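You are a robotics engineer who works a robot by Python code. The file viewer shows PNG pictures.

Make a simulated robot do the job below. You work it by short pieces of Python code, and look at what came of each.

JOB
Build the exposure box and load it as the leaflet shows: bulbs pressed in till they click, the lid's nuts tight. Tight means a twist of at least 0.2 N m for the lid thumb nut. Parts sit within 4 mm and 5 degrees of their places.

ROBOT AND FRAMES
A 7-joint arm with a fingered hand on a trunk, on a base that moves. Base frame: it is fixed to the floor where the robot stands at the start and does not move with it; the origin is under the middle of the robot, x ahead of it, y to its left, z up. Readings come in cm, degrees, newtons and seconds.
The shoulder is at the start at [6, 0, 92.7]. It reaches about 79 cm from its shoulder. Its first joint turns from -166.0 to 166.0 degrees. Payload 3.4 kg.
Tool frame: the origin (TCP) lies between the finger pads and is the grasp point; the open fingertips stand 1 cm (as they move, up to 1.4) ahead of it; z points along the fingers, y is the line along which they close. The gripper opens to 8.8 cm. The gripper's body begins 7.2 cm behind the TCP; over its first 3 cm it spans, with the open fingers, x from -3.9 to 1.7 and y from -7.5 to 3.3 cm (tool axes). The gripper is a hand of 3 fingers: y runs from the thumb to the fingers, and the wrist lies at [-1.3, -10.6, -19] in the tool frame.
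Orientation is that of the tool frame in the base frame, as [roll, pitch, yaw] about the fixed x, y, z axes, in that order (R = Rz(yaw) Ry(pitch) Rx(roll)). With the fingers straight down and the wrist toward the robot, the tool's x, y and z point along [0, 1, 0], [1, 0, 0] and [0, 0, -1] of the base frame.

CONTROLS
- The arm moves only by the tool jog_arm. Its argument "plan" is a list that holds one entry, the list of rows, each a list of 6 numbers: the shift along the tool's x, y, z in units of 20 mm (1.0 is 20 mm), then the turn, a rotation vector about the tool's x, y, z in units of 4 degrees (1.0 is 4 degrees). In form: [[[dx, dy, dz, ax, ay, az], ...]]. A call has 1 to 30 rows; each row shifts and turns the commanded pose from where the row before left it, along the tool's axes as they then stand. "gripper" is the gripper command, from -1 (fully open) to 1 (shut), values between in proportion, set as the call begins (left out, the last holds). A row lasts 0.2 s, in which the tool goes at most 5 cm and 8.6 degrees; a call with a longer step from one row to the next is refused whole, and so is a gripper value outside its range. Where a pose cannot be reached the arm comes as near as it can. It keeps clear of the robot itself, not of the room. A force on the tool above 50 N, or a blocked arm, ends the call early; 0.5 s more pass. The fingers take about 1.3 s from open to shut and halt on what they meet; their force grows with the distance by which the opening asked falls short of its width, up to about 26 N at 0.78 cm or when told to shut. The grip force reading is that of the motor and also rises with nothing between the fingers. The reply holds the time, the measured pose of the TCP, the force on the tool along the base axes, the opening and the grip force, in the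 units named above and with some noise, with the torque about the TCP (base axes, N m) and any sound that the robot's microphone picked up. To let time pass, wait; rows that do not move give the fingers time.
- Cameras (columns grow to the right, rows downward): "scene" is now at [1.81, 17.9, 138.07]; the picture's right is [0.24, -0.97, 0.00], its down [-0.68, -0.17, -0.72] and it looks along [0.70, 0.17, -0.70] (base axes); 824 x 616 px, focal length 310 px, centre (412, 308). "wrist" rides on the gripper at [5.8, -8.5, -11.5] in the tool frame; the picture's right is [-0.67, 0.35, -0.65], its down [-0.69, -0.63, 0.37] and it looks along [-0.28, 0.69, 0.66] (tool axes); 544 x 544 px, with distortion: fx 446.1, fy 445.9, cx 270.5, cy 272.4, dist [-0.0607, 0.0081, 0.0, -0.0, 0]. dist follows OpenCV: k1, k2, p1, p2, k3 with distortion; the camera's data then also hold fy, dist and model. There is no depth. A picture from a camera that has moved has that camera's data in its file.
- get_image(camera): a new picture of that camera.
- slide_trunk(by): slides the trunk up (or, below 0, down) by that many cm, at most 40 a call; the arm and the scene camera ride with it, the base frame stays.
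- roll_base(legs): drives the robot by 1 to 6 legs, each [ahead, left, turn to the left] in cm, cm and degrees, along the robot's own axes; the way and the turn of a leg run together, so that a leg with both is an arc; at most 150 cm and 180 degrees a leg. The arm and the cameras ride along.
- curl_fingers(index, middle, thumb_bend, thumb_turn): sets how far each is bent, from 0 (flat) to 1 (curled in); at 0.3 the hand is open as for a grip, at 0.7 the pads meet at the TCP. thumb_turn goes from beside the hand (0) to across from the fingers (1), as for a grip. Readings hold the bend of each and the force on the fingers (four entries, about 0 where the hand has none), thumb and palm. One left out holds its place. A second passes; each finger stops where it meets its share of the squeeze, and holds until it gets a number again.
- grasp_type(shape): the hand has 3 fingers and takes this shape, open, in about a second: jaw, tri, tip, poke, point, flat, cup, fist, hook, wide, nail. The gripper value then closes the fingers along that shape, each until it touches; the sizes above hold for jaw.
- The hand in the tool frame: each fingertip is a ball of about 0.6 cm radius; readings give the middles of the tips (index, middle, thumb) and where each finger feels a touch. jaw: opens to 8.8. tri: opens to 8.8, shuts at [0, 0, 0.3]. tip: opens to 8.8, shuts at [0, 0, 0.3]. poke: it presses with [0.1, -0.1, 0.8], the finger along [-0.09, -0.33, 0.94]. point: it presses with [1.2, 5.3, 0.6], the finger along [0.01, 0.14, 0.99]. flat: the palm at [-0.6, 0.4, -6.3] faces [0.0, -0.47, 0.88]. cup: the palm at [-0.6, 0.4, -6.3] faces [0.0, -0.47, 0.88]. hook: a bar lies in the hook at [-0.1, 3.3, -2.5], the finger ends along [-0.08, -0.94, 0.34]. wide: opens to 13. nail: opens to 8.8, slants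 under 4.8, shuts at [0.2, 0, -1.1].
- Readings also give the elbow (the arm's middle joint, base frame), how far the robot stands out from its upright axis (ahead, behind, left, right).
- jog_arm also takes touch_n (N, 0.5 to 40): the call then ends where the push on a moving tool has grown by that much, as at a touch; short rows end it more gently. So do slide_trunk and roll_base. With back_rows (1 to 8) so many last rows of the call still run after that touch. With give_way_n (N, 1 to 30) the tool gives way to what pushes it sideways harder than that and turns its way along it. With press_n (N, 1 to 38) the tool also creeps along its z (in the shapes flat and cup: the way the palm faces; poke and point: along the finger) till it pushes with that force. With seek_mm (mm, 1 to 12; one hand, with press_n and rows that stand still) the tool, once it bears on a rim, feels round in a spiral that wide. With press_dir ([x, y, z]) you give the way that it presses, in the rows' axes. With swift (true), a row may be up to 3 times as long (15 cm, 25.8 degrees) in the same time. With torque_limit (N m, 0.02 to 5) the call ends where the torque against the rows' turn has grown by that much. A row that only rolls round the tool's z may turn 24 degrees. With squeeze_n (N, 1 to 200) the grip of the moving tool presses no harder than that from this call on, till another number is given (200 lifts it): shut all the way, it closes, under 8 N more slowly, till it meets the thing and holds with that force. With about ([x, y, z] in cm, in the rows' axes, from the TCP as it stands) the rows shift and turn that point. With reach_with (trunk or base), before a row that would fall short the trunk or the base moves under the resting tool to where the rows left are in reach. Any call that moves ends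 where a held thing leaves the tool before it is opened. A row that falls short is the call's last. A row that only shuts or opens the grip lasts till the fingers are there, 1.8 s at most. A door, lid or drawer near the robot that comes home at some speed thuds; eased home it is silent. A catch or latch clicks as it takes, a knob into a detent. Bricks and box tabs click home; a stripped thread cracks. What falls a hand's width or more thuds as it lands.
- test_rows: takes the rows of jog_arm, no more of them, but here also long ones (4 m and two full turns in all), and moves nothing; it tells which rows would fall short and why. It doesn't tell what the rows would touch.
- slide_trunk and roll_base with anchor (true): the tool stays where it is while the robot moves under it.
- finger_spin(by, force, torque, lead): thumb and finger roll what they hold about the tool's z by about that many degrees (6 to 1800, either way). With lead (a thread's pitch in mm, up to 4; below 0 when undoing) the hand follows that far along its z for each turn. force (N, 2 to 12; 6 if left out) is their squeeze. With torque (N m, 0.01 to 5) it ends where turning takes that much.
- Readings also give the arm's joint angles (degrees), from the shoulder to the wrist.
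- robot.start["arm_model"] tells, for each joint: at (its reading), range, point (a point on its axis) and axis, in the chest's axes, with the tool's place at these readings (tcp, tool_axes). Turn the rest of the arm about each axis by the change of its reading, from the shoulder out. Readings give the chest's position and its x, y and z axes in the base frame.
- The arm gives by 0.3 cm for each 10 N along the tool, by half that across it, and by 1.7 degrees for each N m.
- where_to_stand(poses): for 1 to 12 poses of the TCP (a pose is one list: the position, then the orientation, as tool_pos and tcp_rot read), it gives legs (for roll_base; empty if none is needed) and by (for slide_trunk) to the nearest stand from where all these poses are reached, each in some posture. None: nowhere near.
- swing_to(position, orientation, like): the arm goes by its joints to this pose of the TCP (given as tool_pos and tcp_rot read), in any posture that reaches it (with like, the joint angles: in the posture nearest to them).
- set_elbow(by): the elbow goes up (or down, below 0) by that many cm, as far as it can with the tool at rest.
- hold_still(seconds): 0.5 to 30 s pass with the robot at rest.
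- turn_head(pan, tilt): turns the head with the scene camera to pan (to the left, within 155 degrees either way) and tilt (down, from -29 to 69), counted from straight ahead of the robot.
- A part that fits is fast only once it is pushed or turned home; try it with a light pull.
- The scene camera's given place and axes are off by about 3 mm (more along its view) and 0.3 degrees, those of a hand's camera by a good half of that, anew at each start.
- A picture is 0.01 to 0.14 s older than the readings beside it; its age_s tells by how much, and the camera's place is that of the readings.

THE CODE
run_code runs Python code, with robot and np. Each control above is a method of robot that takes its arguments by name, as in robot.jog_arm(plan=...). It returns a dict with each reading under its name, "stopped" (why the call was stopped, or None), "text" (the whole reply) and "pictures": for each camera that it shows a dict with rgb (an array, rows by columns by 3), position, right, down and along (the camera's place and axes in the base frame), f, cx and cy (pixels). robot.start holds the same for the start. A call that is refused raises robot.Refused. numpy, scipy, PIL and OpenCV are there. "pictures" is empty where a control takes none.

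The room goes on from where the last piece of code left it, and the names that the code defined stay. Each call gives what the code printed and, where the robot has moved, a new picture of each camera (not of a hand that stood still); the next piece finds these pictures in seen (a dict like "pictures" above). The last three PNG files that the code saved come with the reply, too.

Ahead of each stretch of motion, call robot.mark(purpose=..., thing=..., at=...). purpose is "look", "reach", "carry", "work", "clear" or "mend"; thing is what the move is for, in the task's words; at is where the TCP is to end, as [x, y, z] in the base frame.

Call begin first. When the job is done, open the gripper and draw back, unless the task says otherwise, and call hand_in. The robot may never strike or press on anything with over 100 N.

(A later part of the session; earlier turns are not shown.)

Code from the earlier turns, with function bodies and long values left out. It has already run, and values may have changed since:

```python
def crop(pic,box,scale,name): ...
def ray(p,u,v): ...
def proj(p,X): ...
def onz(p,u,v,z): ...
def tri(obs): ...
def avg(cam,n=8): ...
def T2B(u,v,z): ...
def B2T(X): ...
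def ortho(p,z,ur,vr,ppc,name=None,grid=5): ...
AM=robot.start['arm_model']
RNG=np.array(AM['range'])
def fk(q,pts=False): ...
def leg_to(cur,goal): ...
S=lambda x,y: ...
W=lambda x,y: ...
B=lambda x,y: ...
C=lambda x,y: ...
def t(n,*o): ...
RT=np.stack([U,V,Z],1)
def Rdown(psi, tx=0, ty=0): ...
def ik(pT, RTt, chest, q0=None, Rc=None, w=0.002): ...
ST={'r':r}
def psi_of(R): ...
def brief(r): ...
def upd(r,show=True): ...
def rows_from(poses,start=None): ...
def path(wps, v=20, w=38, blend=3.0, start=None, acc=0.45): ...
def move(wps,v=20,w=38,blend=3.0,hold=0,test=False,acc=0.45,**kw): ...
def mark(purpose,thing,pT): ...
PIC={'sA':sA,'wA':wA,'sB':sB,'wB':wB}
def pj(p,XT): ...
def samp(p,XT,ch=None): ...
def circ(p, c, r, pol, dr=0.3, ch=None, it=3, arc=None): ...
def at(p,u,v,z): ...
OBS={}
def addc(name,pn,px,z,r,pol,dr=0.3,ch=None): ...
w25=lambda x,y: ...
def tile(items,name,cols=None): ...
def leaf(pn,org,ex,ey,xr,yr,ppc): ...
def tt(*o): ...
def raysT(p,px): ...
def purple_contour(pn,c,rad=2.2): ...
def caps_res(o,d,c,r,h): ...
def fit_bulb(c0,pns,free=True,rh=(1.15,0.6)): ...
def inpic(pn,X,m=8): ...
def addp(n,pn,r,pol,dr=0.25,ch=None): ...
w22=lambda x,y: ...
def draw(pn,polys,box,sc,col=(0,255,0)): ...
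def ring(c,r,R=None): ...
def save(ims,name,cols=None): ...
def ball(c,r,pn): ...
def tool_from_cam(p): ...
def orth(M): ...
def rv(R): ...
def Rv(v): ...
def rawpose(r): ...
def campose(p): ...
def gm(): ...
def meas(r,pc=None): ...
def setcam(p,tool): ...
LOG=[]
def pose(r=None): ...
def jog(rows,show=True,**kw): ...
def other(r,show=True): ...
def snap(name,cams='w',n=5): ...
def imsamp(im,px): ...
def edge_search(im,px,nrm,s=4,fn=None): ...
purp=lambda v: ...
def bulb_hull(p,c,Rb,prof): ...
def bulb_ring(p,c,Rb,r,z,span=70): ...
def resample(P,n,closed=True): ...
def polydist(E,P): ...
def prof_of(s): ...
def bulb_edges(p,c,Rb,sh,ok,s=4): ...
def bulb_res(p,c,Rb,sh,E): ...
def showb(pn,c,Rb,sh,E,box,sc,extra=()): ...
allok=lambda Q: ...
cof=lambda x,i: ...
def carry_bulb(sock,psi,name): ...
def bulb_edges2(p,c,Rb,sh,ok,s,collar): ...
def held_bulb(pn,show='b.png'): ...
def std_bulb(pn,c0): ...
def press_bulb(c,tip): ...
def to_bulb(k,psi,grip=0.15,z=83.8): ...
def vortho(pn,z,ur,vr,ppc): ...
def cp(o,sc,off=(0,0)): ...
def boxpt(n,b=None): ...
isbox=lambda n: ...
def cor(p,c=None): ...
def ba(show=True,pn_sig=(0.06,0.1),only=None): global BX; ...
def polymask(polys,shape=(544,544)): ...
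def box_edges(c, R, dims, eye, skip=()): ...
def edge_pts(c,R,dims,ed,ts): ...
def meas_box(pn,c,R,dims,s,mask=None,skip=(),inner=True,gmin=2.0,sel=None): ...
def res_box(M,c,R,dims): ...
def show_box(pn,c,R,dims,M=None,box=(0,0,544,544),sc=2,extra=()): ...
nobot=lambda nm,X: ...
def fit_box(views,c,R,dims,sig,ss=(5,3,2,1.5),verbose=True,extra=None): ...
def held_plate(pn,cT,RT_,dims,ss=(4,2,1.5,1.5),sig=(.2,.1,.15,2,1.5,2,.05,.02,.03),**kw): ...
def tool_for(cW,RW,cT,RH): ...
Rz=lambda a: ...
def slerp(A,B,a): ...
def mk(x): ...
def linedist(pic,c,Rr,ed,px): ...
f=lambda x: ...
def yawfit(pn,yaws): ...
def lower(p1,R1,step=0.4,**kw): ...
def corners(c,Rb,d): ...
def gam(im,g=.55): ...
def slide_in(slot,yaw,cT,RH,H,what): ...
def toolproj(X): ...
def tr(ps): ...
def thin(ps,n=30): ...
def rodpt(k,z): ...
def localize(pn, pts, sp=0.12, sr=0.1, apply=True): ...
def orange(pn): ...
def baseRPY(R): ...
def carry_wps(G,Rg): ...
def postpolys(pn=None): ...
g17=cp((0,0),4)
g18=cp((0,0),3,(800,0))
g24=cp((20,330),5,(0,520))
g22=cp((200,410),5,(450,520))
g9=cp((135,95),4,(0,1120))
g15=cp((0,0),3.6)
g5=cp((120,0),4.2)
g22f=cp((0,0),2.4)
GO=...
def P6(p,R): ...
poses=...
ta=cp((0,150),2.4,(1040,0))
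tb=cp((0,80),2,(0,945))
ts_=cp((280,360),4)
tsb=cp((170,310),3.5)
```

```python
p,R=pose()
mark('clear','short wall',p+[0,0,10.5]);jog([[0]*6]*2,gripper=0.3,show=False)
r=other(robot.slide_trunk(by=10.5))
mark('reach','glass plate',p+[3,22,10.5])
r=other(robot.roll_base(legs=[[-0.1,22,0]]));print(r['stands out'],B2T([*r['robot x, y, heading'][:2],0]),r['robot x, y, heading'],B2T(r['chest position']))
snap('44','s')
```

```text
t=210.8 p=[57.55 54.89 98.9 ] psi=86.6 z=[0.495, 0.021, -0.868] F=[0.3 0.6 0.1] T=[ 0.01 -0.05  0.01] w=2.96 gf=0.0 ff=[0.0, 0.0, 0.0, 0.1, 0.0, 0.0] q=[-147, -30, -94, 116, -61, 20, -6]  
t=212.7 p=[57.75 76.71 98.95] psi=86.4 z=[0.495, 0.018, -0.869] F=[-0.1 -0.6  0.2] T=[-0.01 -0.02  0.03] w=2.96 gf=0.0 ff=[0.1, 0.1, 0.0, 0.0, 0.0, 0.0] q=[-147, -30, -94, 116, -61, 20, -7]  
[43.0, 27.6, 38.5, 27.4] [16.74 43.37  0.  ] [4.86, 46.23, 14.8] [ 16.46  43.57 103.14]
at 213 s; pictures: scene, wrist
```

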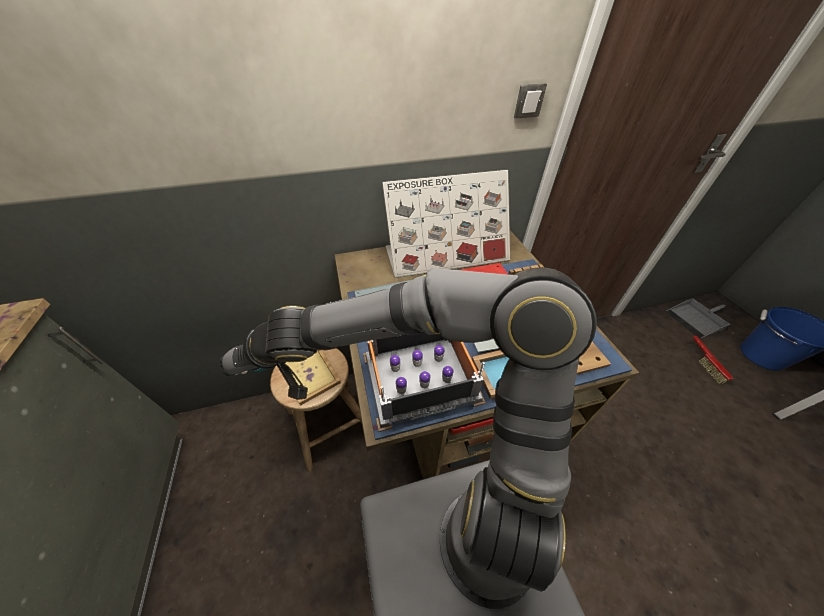

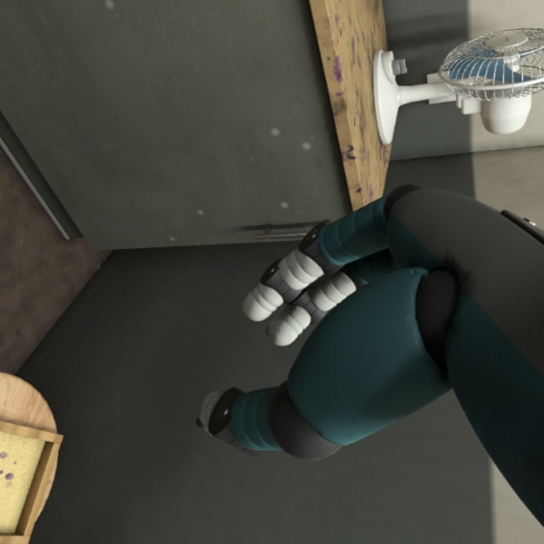

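```python
import inspect
snap('45','ws')
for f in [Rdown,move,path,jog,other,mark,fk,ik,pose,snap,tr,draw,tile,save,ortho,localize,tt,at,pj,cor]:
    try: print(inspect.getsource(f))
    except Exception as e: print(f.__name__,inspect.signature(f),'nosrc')
print(ST['r']['text'])
save([PIC['s45']['rgb']],'a.png',1)
```

```text
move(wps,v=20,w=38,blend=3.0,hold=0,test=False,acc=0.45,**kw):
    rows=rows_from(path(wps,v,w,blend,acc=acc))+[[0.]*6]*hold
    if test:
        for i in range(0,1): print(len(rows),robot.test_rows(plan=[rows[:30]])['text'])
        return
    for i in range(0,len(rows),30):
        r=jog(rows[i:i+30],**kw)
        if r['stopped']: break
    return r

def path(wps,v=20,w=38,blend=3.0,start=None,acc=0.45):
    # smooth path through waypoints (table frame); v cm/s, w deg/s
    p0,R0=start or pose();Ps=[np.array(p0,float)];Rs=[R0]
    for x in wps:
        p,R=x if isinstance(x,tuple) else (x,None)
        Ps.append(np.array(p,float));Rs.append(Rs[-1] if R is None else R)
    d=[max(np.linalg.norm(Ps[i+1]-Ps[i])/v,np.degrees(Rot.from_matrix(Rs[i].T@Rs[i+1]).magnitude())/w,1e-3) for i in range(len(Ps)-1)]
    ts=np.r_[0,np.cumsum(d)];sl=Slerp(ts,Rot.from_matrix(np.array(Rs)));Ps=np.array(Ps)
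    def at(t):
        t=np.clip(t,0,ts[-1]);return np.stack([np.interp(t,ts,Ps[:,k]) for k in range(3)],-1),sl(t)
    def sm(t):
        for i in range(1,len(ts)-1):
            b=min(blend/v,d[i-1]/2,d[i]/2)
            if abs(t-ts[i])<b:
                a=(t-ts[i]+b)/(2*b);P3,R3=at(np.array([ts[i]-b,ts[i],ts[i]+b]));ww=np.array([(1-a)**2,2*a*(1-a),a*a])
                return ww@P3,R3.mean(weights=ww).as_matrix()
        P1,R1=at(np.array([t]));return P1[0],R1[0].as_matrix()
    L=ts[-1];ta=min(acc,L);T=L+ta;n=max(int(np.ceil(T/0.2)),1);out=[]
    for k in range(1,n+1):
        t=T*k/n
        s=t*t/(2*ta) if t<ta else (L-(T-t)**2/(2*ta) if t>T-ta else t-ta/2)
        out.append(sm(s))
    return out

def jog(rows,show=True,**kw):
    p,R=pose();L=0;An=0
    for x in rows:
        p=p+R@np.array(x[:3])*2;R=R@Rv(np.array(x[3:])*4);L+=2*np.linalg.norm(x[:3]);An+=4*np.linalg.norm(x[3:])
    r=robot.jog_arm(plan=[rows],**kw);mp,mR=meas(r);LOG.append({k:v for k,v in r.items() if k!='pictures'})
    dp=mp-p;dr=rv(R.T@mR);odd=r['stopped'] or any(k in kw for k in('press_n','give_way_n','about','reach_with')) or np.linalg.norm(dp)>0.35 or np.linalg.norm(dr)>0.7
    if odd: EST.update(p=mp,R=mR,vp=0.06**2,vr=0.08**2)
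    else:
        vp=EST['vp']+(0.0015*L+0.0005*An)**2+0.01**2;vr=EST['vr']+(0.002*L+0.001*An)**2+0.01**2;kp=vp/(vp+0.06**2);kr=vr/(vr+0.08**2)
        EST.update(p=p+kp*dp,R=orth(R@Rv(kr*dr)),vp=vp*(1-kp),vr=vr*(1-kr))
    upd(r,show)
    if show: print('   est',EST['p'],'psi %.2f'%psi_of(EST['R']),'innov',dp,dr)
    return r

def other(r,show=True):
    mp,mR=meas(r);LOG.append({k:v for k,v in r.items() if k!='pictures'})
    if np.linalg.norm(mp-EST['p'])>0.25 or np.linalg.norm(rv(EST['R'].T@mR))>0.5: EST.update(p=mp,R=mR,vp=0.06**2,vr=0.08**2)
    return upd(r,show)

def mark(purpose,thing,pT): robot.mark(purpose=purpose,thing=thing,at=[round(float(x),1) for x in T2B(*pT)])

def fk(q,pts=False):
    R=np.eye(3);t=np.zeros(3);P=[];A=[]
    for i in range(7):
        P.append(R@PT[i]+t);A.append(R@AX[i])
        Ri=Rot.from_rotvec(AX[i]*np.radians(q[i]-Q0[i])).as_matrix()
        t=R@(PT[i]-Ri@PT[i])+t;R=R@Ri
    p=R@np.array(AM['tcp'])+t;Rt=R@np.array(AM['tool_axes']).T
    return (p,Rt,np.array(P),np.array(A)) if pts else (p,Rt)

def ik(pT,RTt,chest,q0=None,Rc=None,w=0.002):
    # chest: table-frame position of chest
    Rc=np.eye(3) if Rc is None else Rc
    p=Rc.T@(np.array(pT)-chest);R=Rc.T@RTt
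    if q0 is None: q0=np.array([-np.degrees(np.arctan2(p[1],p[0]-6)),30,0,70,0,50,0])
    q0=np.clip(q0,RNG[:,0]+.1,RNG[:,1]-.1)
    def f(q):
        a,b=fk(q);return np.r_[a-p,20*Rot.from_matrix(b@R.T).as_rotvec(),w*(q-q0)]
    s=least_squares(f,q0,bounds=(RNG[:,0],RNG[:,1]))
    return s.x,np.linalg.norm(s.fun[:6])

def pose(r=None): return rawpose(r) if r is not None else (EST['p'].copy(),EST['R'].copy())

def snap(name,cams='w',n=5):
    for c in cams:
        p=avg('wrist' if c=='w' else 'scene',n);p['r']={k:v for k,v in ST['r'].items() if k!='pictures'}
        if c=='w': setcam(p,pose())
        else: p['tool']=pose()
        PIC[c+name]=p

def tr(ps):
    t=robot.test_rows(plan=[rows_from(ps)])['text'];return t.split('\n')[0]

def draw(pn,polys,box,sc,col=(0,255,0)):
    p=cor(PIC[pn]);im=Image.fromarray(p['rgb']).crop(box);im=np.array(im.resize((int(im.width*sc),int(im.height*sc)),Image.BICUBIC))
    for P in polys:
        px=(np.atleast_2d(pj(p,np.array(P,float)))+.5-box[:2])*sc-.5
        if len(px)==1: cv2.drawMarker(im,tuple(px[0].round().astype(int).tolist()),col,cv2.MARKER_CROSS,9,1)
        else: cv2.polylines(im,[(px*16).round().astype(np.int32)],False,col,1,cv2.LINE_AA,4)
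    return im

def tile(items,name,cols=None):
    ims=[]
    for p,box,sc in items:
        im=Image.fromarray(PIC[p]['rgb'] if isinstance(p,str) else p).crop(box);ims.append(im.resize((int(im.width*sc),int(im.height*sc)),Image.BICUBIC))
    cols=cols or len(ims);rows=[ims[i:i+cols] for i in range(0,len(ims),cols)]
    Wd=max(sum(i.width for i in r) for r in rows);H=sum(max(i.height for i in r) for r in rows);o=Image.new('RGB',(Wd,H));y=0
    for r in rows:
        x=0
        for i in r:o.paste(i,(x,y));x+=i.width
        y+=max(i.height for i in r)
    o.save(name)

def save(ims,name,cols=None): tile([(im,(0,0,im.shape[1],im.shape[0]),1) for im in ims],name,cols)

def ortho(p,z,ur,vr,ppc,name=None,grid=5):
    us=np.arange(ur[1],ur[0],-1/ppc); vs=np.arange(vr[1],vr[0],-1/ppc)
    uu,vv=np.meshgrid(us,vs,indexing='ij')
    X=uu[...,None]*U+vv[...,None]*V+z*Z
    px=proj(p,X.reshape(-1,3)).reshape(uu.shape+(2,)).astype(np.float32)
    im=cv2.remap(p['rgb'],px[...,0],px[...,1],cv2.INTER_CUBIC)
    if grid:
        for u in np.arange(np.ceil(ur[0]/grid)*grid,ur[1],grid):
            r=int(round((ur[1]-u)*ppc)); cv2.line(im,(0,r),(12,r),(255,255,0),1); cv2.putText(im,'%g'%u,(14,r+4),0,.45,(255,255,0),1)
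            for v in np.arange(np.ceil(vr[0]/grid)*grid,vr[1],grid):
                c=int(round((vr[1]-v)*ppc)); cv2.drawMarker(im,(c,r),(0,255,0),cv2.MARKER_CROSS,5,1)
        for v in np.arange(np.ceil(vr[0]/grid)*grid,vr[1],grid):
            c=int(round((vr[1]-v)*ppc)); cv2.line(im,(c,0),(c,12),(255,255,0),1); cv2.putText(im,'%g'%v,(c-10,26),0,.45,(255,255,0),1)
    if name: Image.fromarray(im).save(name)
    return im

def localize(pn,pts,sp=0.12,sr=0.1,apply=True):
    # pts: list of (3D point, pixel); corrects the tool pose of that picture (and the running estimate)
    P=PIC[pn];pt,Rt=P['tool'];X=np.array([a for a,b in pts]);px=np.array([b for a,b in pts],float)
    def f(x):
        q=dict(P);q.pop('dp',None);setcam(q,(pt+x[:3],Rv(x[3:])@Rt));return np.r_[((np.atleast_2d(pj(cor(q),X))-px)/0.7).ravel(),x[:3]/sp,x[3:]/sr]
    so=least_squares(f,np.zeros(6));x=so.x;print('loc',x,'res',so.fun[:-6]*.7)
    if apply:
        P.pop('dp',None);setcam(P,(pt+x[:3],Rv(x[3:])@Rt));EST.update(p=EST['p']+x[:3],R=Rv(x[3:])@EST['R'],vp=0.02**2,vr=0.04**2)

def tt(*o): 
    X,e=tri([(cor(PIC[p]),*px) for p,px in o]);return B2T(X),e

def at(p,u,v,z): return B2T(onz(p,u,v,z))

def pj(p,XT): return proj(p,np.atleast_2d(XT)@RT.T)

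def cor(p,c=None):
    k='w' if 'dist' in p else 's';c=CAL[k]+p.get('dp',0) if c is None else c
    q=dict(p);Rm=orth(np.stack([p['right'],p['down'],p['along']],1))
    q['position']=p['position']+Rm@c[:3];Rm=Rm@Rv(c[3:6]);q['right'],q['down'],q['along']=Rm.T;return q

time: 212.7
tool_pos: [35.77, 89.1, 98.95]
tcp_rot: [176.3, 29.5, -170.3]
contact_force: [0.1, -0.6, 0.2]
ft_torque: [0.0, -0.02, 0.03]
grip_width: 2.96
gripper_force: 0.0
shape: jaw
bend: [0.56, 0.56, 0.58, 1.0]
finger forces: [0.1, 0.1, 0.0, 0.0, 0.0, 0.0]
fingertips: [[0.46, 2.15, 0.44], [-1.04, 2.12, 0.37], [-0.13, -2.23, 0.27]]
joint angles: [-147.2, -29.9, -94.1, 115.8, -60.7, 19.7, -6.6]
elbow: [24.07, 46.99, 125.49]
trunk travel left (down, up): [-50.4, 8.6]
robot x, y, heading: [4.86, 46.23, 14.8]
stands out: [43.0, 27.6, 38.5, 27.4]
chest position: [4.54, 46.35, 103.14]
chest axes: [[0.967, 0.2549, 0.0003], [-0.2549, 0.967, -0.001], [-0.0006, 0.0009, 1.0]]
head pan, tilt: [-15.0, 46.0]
at 213 s; pictures: a.png
```

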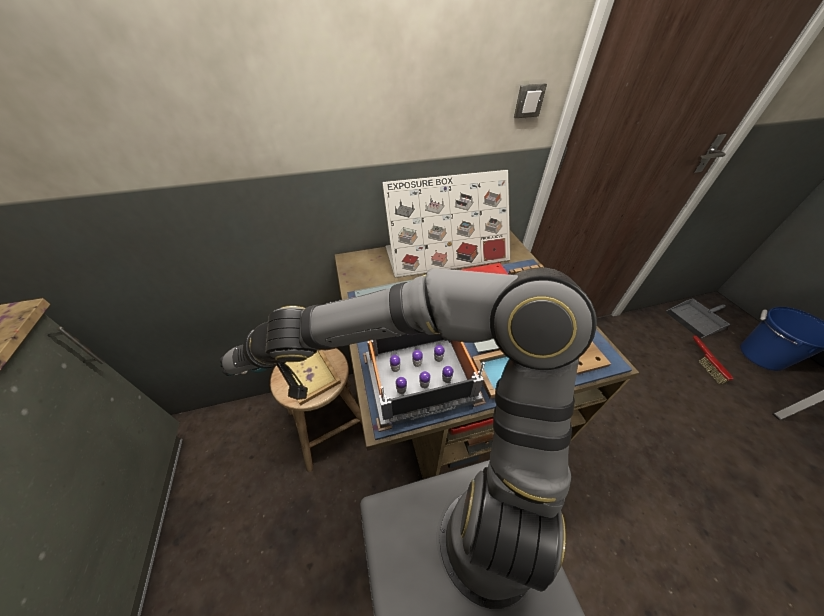

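```python
print(list(PIC.keys()))
for k,p in PIC.items():
    if k[0]=='w' and 'tool' in p:
        print(k,B2T(p['position']).round(1),(RT.T@p['along']).round(2))
tile([('s45',(375,160,525,285),7)],'a.png')
```

```text
['sA', 'wA', 'sB', 'wB', 'w1', 's1', 'w2', 's2', 'w3', 's3', 'w4', 'w5', 's5', 'w6', 'w7', 'w8', 's8', 'w9', 'w10', 's10', 'w11', 'w12', 's12', 'w13', 'w14', 's14', 'w15', 'w16', 's16', 'w17', 'w18', 'w19', 's19', 'w20', 'w21', 's21', 'w22', 's22', 'w23', 's23', 'w24', 's24', 'w25', 's25', 'w26', 's26', 'w27', 's27', 'w28', 's28', 'w29', 's29', 'w30', 's30', 'w31', 's31', 'w32', 's32', 'w33', 's33', 'w34', 's34', 'w35', 's35', 'w36', 'w37', 's37', 'w38', 'w39', 's39', 'w40', 's40', 'w41', 's41', 'w42', 's42', 'w43', 's43', 's44', 'w45', 's45']
wA [ 12.9  43.2 123.6] [ 0.6  -0.46 -0.66]
wB [ 17.9  66.6 123.5] [ 0.69 -0.29 -0.66]
w1 [ 40.9  51.3 115.5] [ 0.67 -0.34 -0.66]
w2 [ 47.3  26.7 109.7] [ 0.6  -0.45 -0.66]
w3 [49.9 17.6 95.8] [ 0.6  -0.46 -0.66]
w4 [49.9 17.5 99.2] [ 0.6  -0.46 -0.66]
w5 [54.  57.6 98.9] [ 0.6  -0.46 -0.66]
w6 [54.  57.8 97. ] [ 0.6  -0.45 -0.66]
w7 [54.  57.8 97.3] [ 0.6  -0.45 -0.66]
w8 [49.4 11.7 95.3] [ 0.63 -0.4  -0.66]
w9 [51.4 48.6 98.9] [ 0.73 -0.19 -0.66]
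w10 [49.4  6.2 95.3] [ 0.63 -0.4  -0.66]
w11 [44.2 51.  99. ] [ 0.75  0.07 -0.66]
w12 [56.  18.3 95.4] [-0.26 -0.7  -0.66]
w13 [45.1 48.9 98.9] [ 0.73 -0.18 -0.66]
w14 [55.9 13.  95.3] [-0.26 -0.7  -0.66]
w15 [52.2 44.2 99. ] [ 0.69 -0.29 -0.66]
w16 [56.   7.4 95.3] [-0.26 -0.7  -0.66]
w17 [52.8 48.8 98.8] [ 0.29 -0.7  -0.66]
w18 [52.7 48.7 97.4] [ 0.29 -0.7  -0.66]
w19 [ 82.5  11.5 103.5] [-0.05 -0.69 -0.72]
w20 [84.2 11.2 99.2] [-0.05 -0.69 -0.72]
w21 [ 84.2  11.2 104.2] [-0.05 -0.7  -0.72]
w22 [ 56.7  44.7 113.8] [ 0.74  0.01 -0.67]
w23 [ 56.7  44.7 113.8] [ 0.74  0.01 -0.67]
w24 [ 56.8  44.7 115. ] [ 0.74  0.01 -0.67]
w25 [ 56.8  44.7 115. ] [ 0.74  0.01 -0.67]
w26 [ 56.3  45.6 108.1] [ 0.77 -0.05 -0.64]
w27 [ 56.3  45.6 106.9] [ 0.77 -0.06 -0.64]
w28 [ 56.4  46.5 100.2] [ 0.77 -0.1  -0.63]
w29 [ 82.9   5.  103.1] [-0.04 -0.7  -0.72]
w30 [ 40.5  45.8 115. ] [ 0.7  -0.05 -0.71]
w31 [ 40.   45.6 108.3] [ 0.73 -0.05 -0.68]
w32 [ 39.8  45.9 100.5] [ 0.74 -0.06 -0.67]
w33 [ 38.3   9.5 101.4] [ 0.69 -0.29 -0.66]
w34 [ 51.8  25.2 113.8] [ 0.29  0.7  -0.66]
w35 [ 52.6  24.1 107.3] [ 0.2   0.76 -0.62]
w36 [ 52.5  24.1 107.4] [ 0.2   0.76 -0.62]
w37 [ 53.5  23.9 106.9] [ 0.14  0.76 -0.63]
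w38 [ 53.2  24.  107.1] [ 0.17  0.75 -0.63]
w39 [53.4 24.  99.9] [ 0.17  0.75 -0.64]
w40 [72.  26.  97.4] [ 0.57  0.7  -0.43]
w41 [ 46.7  46.3 109.4] [ 0.58  0.69 -0.43]
w42 [ 46.2  46.4 102.7] [ 0.61  0.68 -0.4 ]
w43 [46.3 46.5 95.1] [ 0.62  0.68 -0.39]
w45 [ 46.5  68.4 105.6] [ 0.62  0.68 -0.39]
at 213 s; pictures: a.png
```

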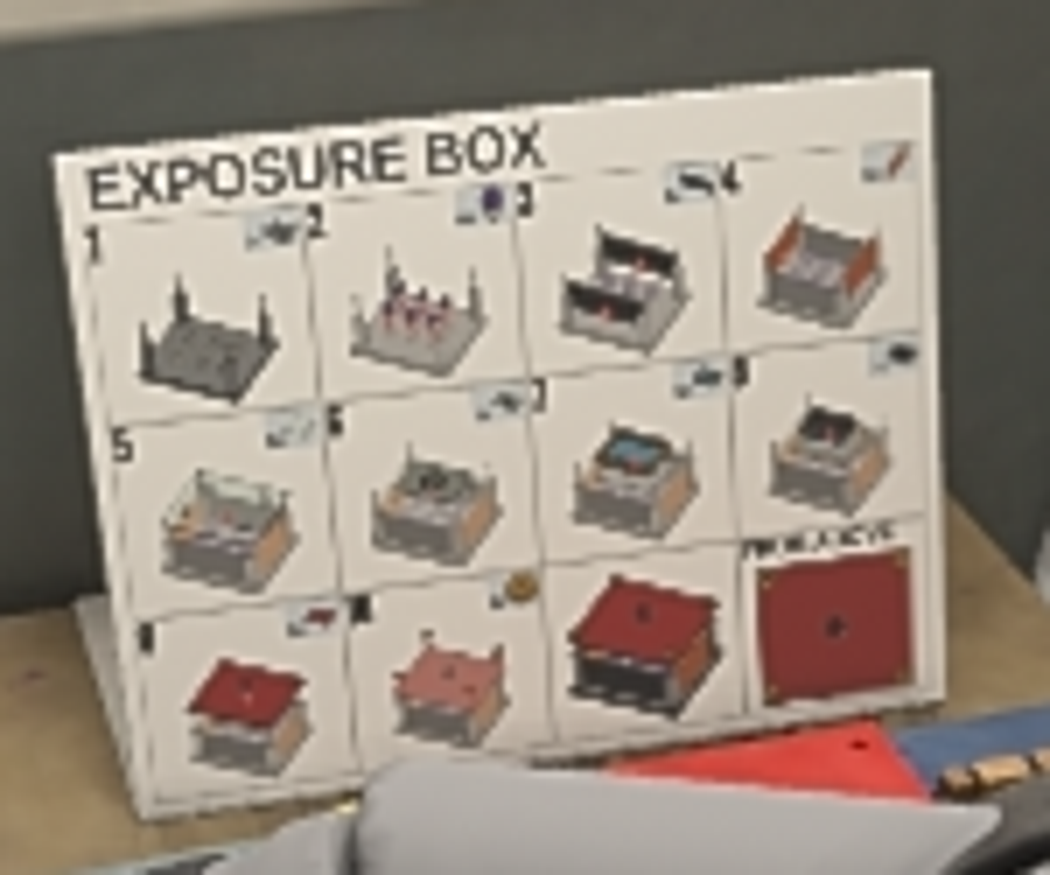

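```python
save([PIC[k]['rgb'] for k in ['w22','w25','w26','w40']],'a.png',2)
save([PIC[k]['rgb'] for k in ['w1','w2','w5','w30']],'b.png',2)
```

```text
at 213 s; pictures: a.png, b.png
```

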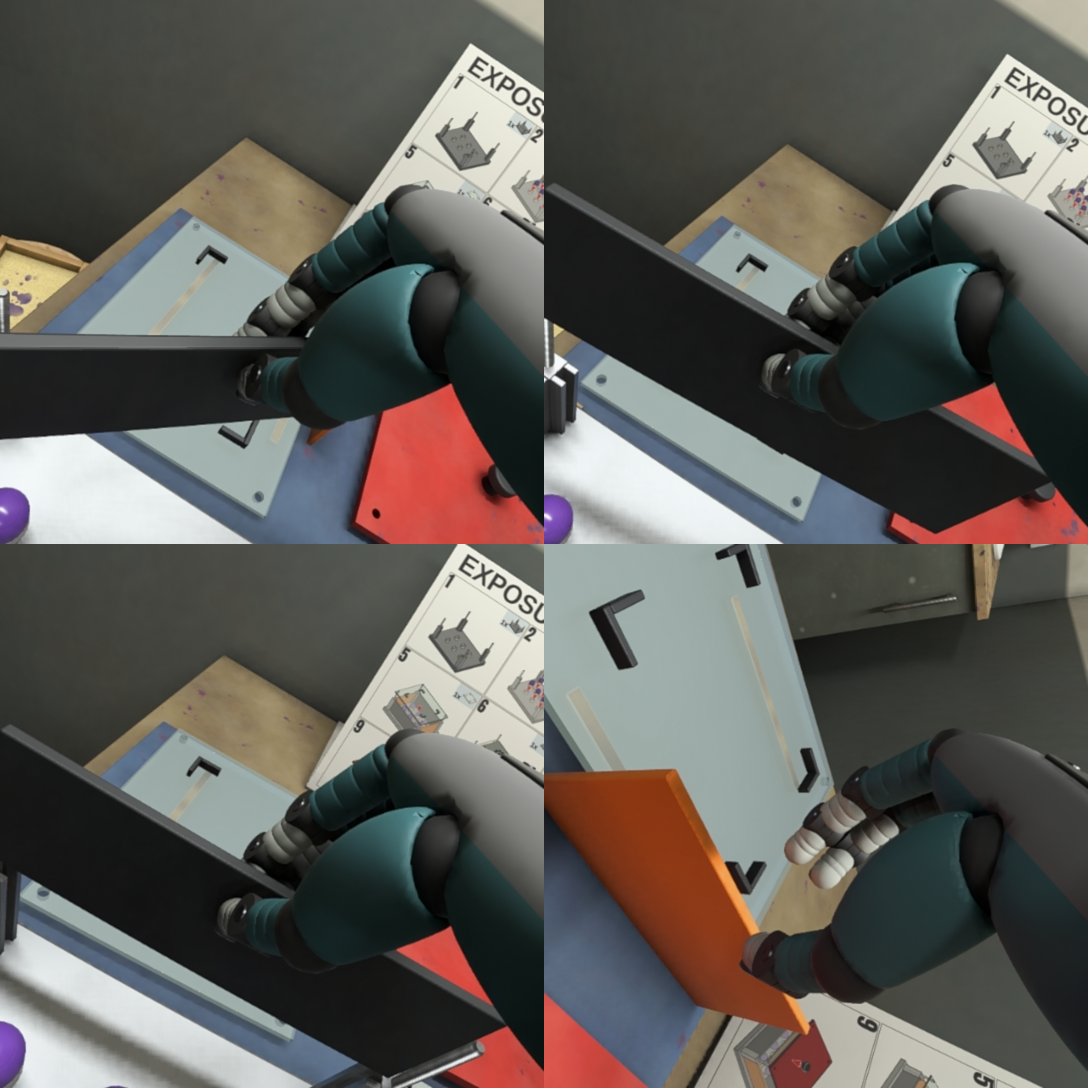

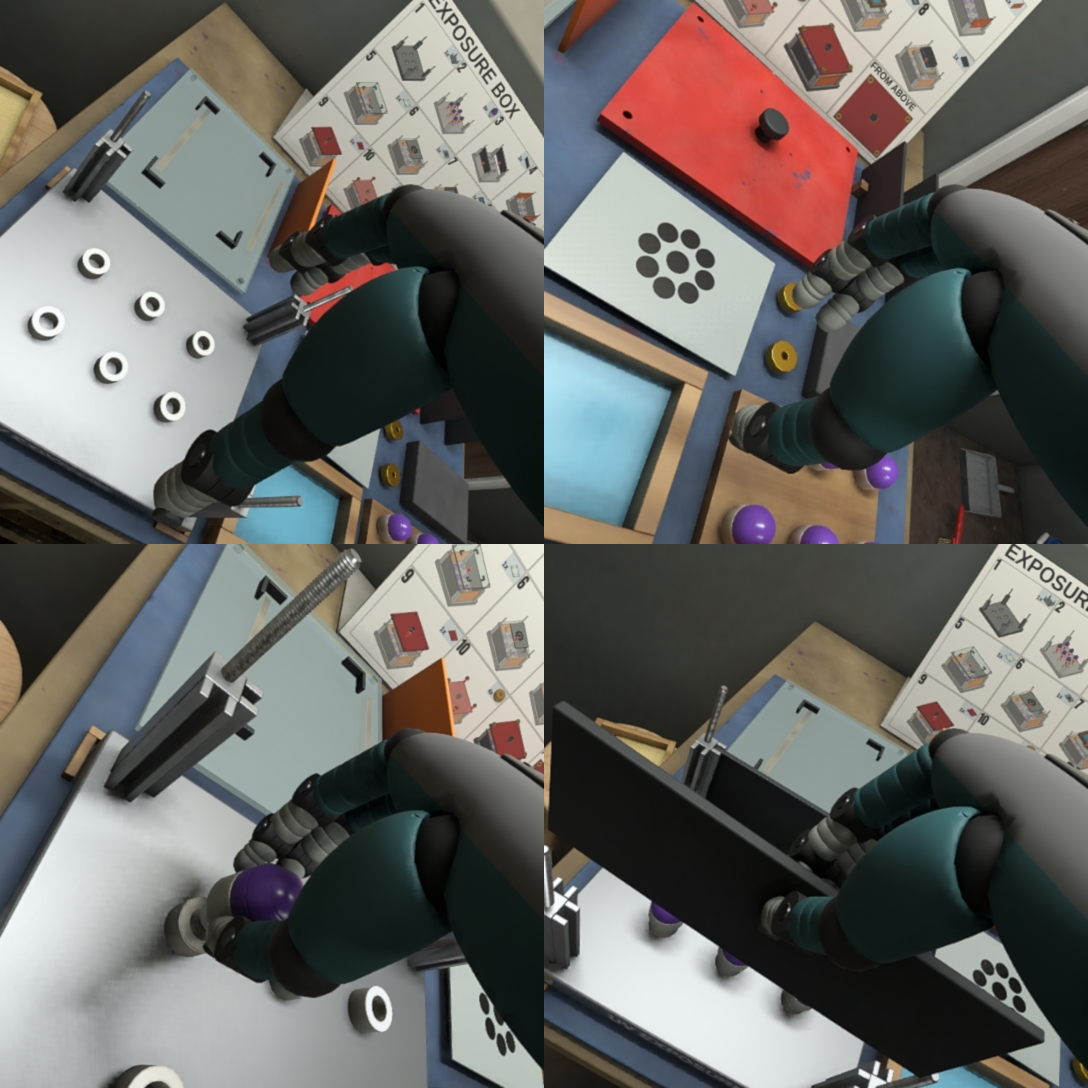

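```python
print(RNG.T, AM.keys())
chest=np.array([19.7,43.4,103.1])
qn=np.array([0,50,0,50,0,60,0.])
qc=np.array(ST['r']['joint angles'])
for nm,p,R in [('pick',(90.3,38.65,82.9),Rdown(-44.4,3.5,8)),('pre',(87.5,39.5,95),Rdown(-44.4,3.5,8)),('lift',(88,40,99),Rdown(-44.4,0,8)),('place',(64.85,53.2,91),Rdown(45.6,0,8)),('pplace',(64.85,53.2,98),Rdown(45.6,0,8))]:
    for ch in [chest,chest-[0,0,4]]:
        for q0 in [qn,qc]:
            q,e=ik(p,R,ch,q0);print(nm,ch[2],q.round(0),round(e,2))
R=Rdown(-44.4,3.5,8);print(R)
```

```text
[[-164.  -84. -147.    2. -164. -115. -172.]
 [ 164.  118.  147.  147.  164.  115.  172.]] dict_keys(['at', 'range', 'point', 'axis', 'slides', 'tcp', 'tool_axes'])
pick 103.1 [ -9.  67. -22.  48.   0.  39.  52.] 0.0
pick 103.1 [-162.  -72. -137.   48.  -74.   52.   76.] 0.0
pick 99.1 [ -8.  63. -21.  47.  -1.  43.  51.] 0.0
pick 99.1 [-161.  -68. -135.   47.  -72.   56.   73.] 0.0
pre 103.1 [-11.  48. -21.  58.  -4.  47.  50.] 0.0
pre 103.1 [-157.  -54. -133.   58.  -66.   60.   73.] 0.0
pre 99.1 [ -9.  47. -19.  52.  -5.  53.  49.] 0.0
pre 99.1 [-158.  -53. -130.   52.  -65.   66.   69.] 0.0
lift 103.1 [-13.  46. -22.  55.  -7.  50.  51.] 0.0
lift 103.1 [-159.  -52. -132.   55.  -68.   63.   73.] 0.0
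lift 99.1 [-10.  46. -19.  47.  -8.  57.  50.] 0.0
lift 99.1 [-160.  -52. -128.   47.  -68.   69.   67.] 0.0
place 103.1 [ 16.  13.  16. 119.  50.  37. -82.] 0.0
place 103.1 [-111.  -52.  -94.  119.  -43.   34.  -10.] 0.0
place 99.1 [  8.   8.   8. 117.  47.  43. -75.] 0.0
place 99.1 [-108.  -52.  -87.  117.  -40.   40.  -10.] 0.0
pplace 103.1 [  5.   5.   4. 114.  44.  47. -70.] 0.0
pplace 103.1 [-107.  -52.  -83.  114.  -39.   45.   -9.] 0.0
pplace 99.1 [  2.   2.   1. 110.  40.  53. -64.] 0.0
pplace 99.1 [-106.  -51.  -77.  110.  -37.   51.   -8.] 0.0
[[ 0.7   0.71  0.05]
 [ 0.7  -0.7   0.14]
 [ 0.14 -0.06 -0.99]]
at 213 s; pictures: none, as the robot has not moved
```

```python
chest0=np.array([16.7,43.4,103.1])
Rg=Rdown(-44.4,3.5,8)
for ch,pg in [(chest,(84,41,99)),(chest0,(80,42,99))]:
    q1,e=ik(pg,Rg,ch,np.array([0,45,0,55,0,50,45.]));print(q1.round(0),e)
    for s in np.linspace(0,1,11):
        q=qc+(q1-qc)*s;p,R,P,A=fk(q,True);print('%.1f'%s,(p+ch).round(1),'z',R[:,2].round(2),'elb',(P[3]+ch).round(0),'wr',(P[5]+ch).round(0))
print(tr(thin(path([((70,58,101),Rdown(30,0,-10)),((82,42,99),Rg)]))))
```

```text
[ -9.  36. -12.  69. -16.  48.  56.] 0.000932108500033364
0.0 [60.7 76.7 99. ] z [ 0.49  0.03 -0.87] elb [ 39.  39. 126.] wr [ 52.  66. 115.]
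0.1 [ 65.8  72.3 105.4] z [ 0.52 -0.04 -0.85] elb [ 35.  38. 127.] wr [ 54.  63. 121.]
0.2 [ 69.   68.2 110.7] z [ 0.53 -0.1  -0.84] elb [ 32.  39. 128.] wr [ 54.  61. 125.]
0.3 [ 71.2  64.7 114.6] z [ 0.52 -0.16 -0.84] elb [ 30.  41. 129.] wr [ 55.  60. 128.]
0.4 [ 72.9  61.9 116.7] z [ 0.49 -0.2  -0.85] elb [ 29.  43. 129.] wr [ 56.  59. 130.]
0.5 [ 74.7  59.6 117. ] z [ 0.43 -0.23 -0.87] elb [ 29.  46. 129.] wr [ 57.  59. 130.]
0.6 [ 76.8  57.2 115.6] z [ 0.36 -0.23 -0.9 ] elb [ 31.  48. 128.] wr [ 60.  59. 129.]
0.7 [ 79.2  54.3 112.7] z [ 0.27 -0.2  -0.94] elb [ 34.  50. 127.] wr [ 64.  58. 128.]
0.8 [ 81.4  50.6 108.6] z [ 0.18 -0.13 -0.97] elb [ 37.  50. 126.] wr [ 68.  55. 125.]
0.9 [ 83.1  46.1 103.9] z [ 0.1  -0.02 -0.99] elb [ 40.  48. 124.] wr [ 72.  51. 122.]
1.0 [84. 41. 99.] z [ 0.05  0.14 -0.99] elb [ 44.  45. 122.] wr [ 75.  45. 118.]
[-11.  33. -12.  73. -17.  47.  59.] 0.0011063703009690769
0.0 [57.7 76.7 99. ] z [ 0.49  0.03 -0.87] elb [ 36.  39. 126.] wr [ 49.  66. 115.]
0.1 [ 62.5  72.5 105.1] z [ 0.52 -0.04 -0.86] elb [ 32.  38. 127.] wr [ 50.  63. 120.]
0.2 [ 65.7  68.4 110.2] z [ 0.52 -0.1  -0.85] elb [ 29.  39. 128.] wr [ 51.  61. 125.]
0.3 [ 67.8  64.9 113.8] z [ 0.51 -0.15 -0.85] elb [ 27.  41. 129.] wr [ 52.  60. 127.]
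0.4 [ 69.4  62.2 115.9] z [ 0.47 -0.19 -0.86] elb [ 26.  43. 129.] wr [ 52.  59. 129.]
0.5 [ 71.2  59.8 116.2] z [ 0.42 -0.21 -0.88] elb [ 26.  45. 129.] wr [ 54.  59. 130.]
0.6 [ 73.2  57.4 114.9] z [ 0.35 -0.21 -0.91] elb [ 27.  48. 129.] wr [ 57.  59. 129.]
0.7 [ 75.4  54.6 112.1] z [ 0.27 -0.18 -0.95] elb [ 30.  49. 128.] wr [ 60.  58. 127.]
0.8 [ 77.5  51.1 108.3] z [ 0.18 -0.12 -0.98] elb [ 33.  49. 126.] wr [ 64.  55. 125.]
0.9 [ 79.1  46.8 103.7] z [ 0.1  -0.01 -0.99] elb [ 37.  48. 125.] wr [ 68.  51. 122.]
1.0 [80. 42. 99.] z [ 0.05  0.14 -0.99] elb [ 40.  46. 123.] wr [ 71.  46. 118.]
every row is in reach
at 213 s; pictures: scene, wrist
```

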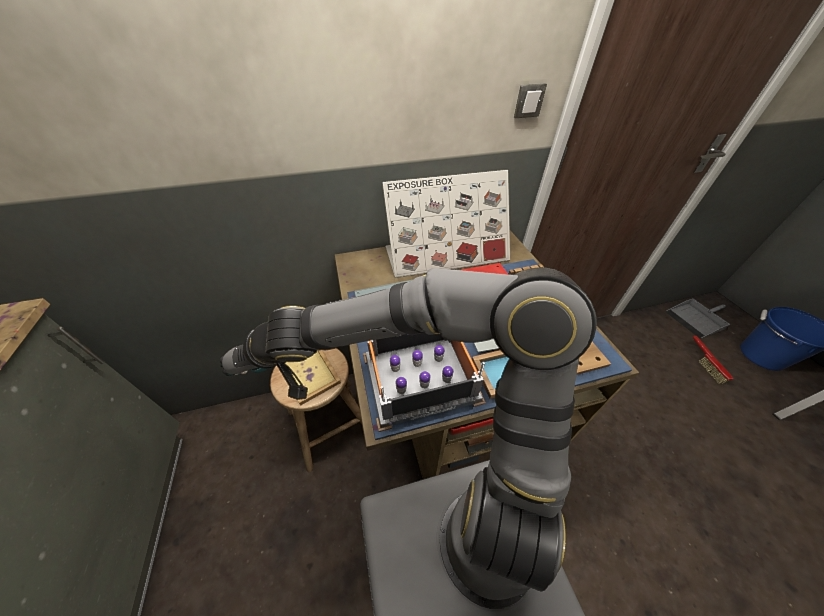

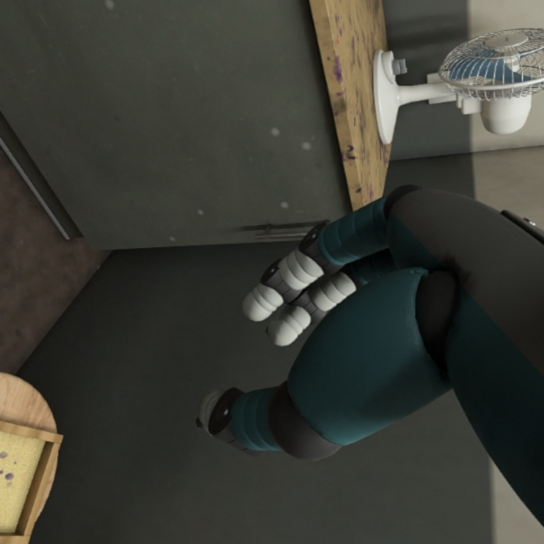

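```python
Rg=Rdown(-44.4,3.5,8)
pg=(88.3,39.3,95.0)
mark('reach','glass plate',pg)
r=other(robot.roll_base(legs=[[3.0,0,0]]))
ch=B2T(np.array(r['chest position']));print(ch)
q1,e=ik(pg,Rg,ch,np.array([0,45,0,55,0,50,45.]));print(q1.round(0),e)
P=P6(pg,Rg);print(P)
try:
    r=other(robot.swing_to(position=list(P[:3]),orientation=list(P[3:]),like=[float(x) for x in q1]))
    print(r['text'])
except robot.Refused as e: print('refused',e)
snap('46','ws')
```

```text
t=213.6 p=[60.36 76.58 99.02] psi=86.4 z=[0.495, 0.018, -0.869] F=[-0.8 -0.2 -0.6] T=[0. 0. 0.] w=2.96 gf=0.0 ff=[0.0, 0.0, 0.0, 0.1, 0.1, 0.0] q=[-147, -30, -94, 116, -61, 20, -7]  
[ 19.25  43.5  103.02]
[ -5.  51. -12.  50. -12.  50.  53.] 0.00039886652516785934
[75.0134061169795, 60.945622506699394, 95.0, -176.4656902615871, -7.984980933490264, 60.2084250049686]
t=217.8 p=[88.34 39.26 94.94] psi=-44.6 z=[0.052, 0.147, -0.988] F=[ 0.3 -0.3 -0.1] T=[-0.01  0.01 -0.01] w=2.96 gf=0.0 ff=[0.0, 0.0, 0.0, 0.1, 0.0, 0.1] q=[-6, 51, -12, 50, -11, 50, 52]  
time: 217.8
tool_pos: [75.06, 60.92, 94.94]
tcp_rot: [-176.1, -8.1, 59.9]
contact_force: [0.4, -0.2, -0.1]
ft_torque: [-0.01, 0.01, -0.01]
grip_width: 2.96
gripper_force: 0.0
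shape: jaw
bend: [0.56, 0.56, 0.58, 1.0]
finger forces: [0.0, 0.0, 0.0, 0.1, 0.0, 0.1]
fingertips: [[0.46, 2.15, 0.44], [-1.04, 2.12, 0.37], [-0.13, -2.23, 0.27]]
joint angles: [-5.5, 51.1, -12.2, 50.5, -10.7, 50.4, 52.2]
elbow: [34.48, 55.36, 116.81]
trunk travel left (down, up): [-50.4, 8.6]
robot x, y, heading: [7.09, 47.09, 14.7]
stands out: [72.7, 26.7, 28.0, 27.4]
chest position: [7.51, 47.09, 103.12]
chest axes: [[0.967, 0.2548, -0.0001], [-0.2548, 0.967, -0.0005], [0.0, 0.0006, 1.0]]
head pan, tilt: [-15.0, 46.0]
at 218 s; pictures: scene, wrist
```

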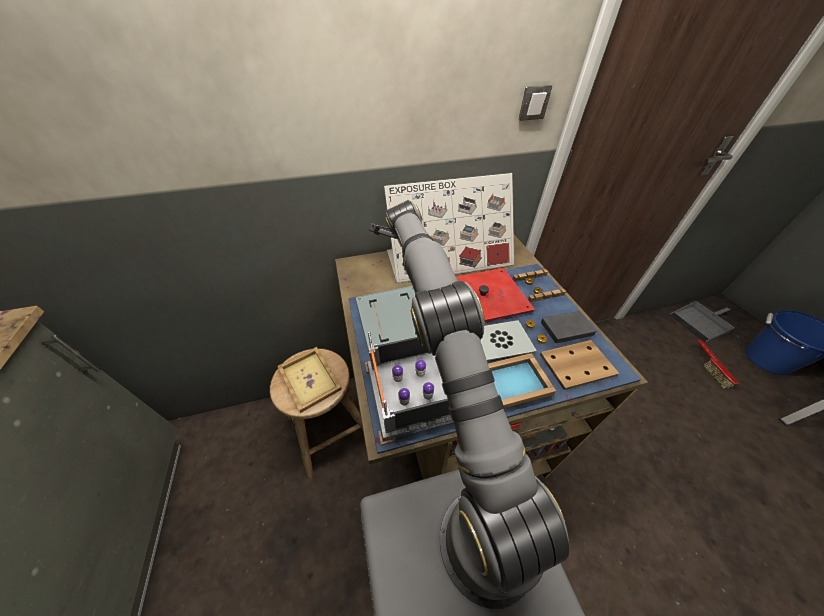

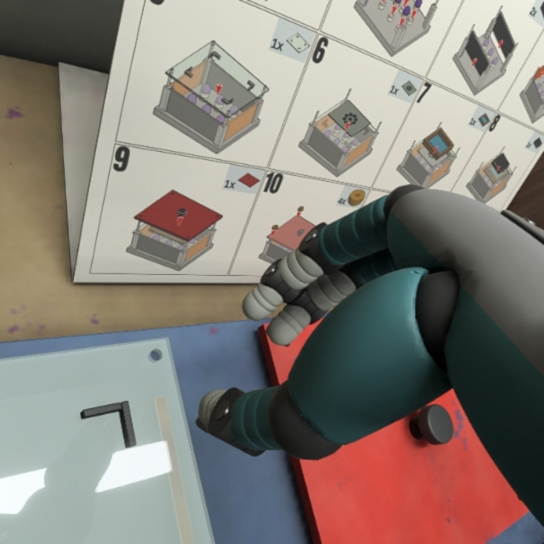

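```python
def glassmodel(c,R,th=0.47):
    # c: centre of top face, R: columns long, short, normal
    L=[]
    P=lambda a,b,z:c+R@np.array([a,b,z])
    L.append([P(a*11.35,b*9.45,0) for a,b in[(1,1),(1,-1),(-1,-1),(-1,1),(1,1)]])
    for a in(1,-1):
        for b in(1,-1):
            L.append([P(a*10.5+.375*np.cos(t),b*8.5+.375*np.sin(t),0) for t in np.linspace(0,6.283,20)])
            pts=[(8,6),(5.7,6),(5.7,5.6),(7.6,5.6),(7.6,3.7),(8,3.7),(8,6)]
            L.append([P(a*x,b*y,0.87) for x,y in pts])
            L.append([P(a*7.6,b*5.6,0.87),P(a*7.6,b*5.6,0)])
    return L
def dense(L,n=12):
    o=[]
    for P in L:
        P=np.array(P);o.append(np.concatenate([np.linspace(P[i],P[i+1],n) for i in range(len(P)-1)]) if len(P)>1 else P)
    return o
GC=np.array([80.95,45.72,82.28]);GR=Rz(1.2)
p=cor(PIC['w46'])
def vis(pn,L):
    p=cor(PIC[pn]);o=[]
    for P in L:
        d=(P@RT.T-p['position']);z=d@p['along'];m=(z>2)&(np.abs(d@p['right'])<0.85*z)&(np.abs(d@p['down'])<0.85*z)
        idx=np.where(m)[0]
        if len(idx)==0: continue
        for s in np.split(idx,np.where(np.diff(idx)>1)[0]+1): o.append(P[s])
    return o
a=draw('w46',vis('w46',dense(glassmodel(GC,GR))),(60,320,220,480),6)
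b=draw('w46',[],(60,320,220,480),6)
save([a,b],'a.png',2)
tile([('w46',(130,10,544,290),3)],'b.png')
```

```text
at 218 s; pictures: a.png, b.png
```

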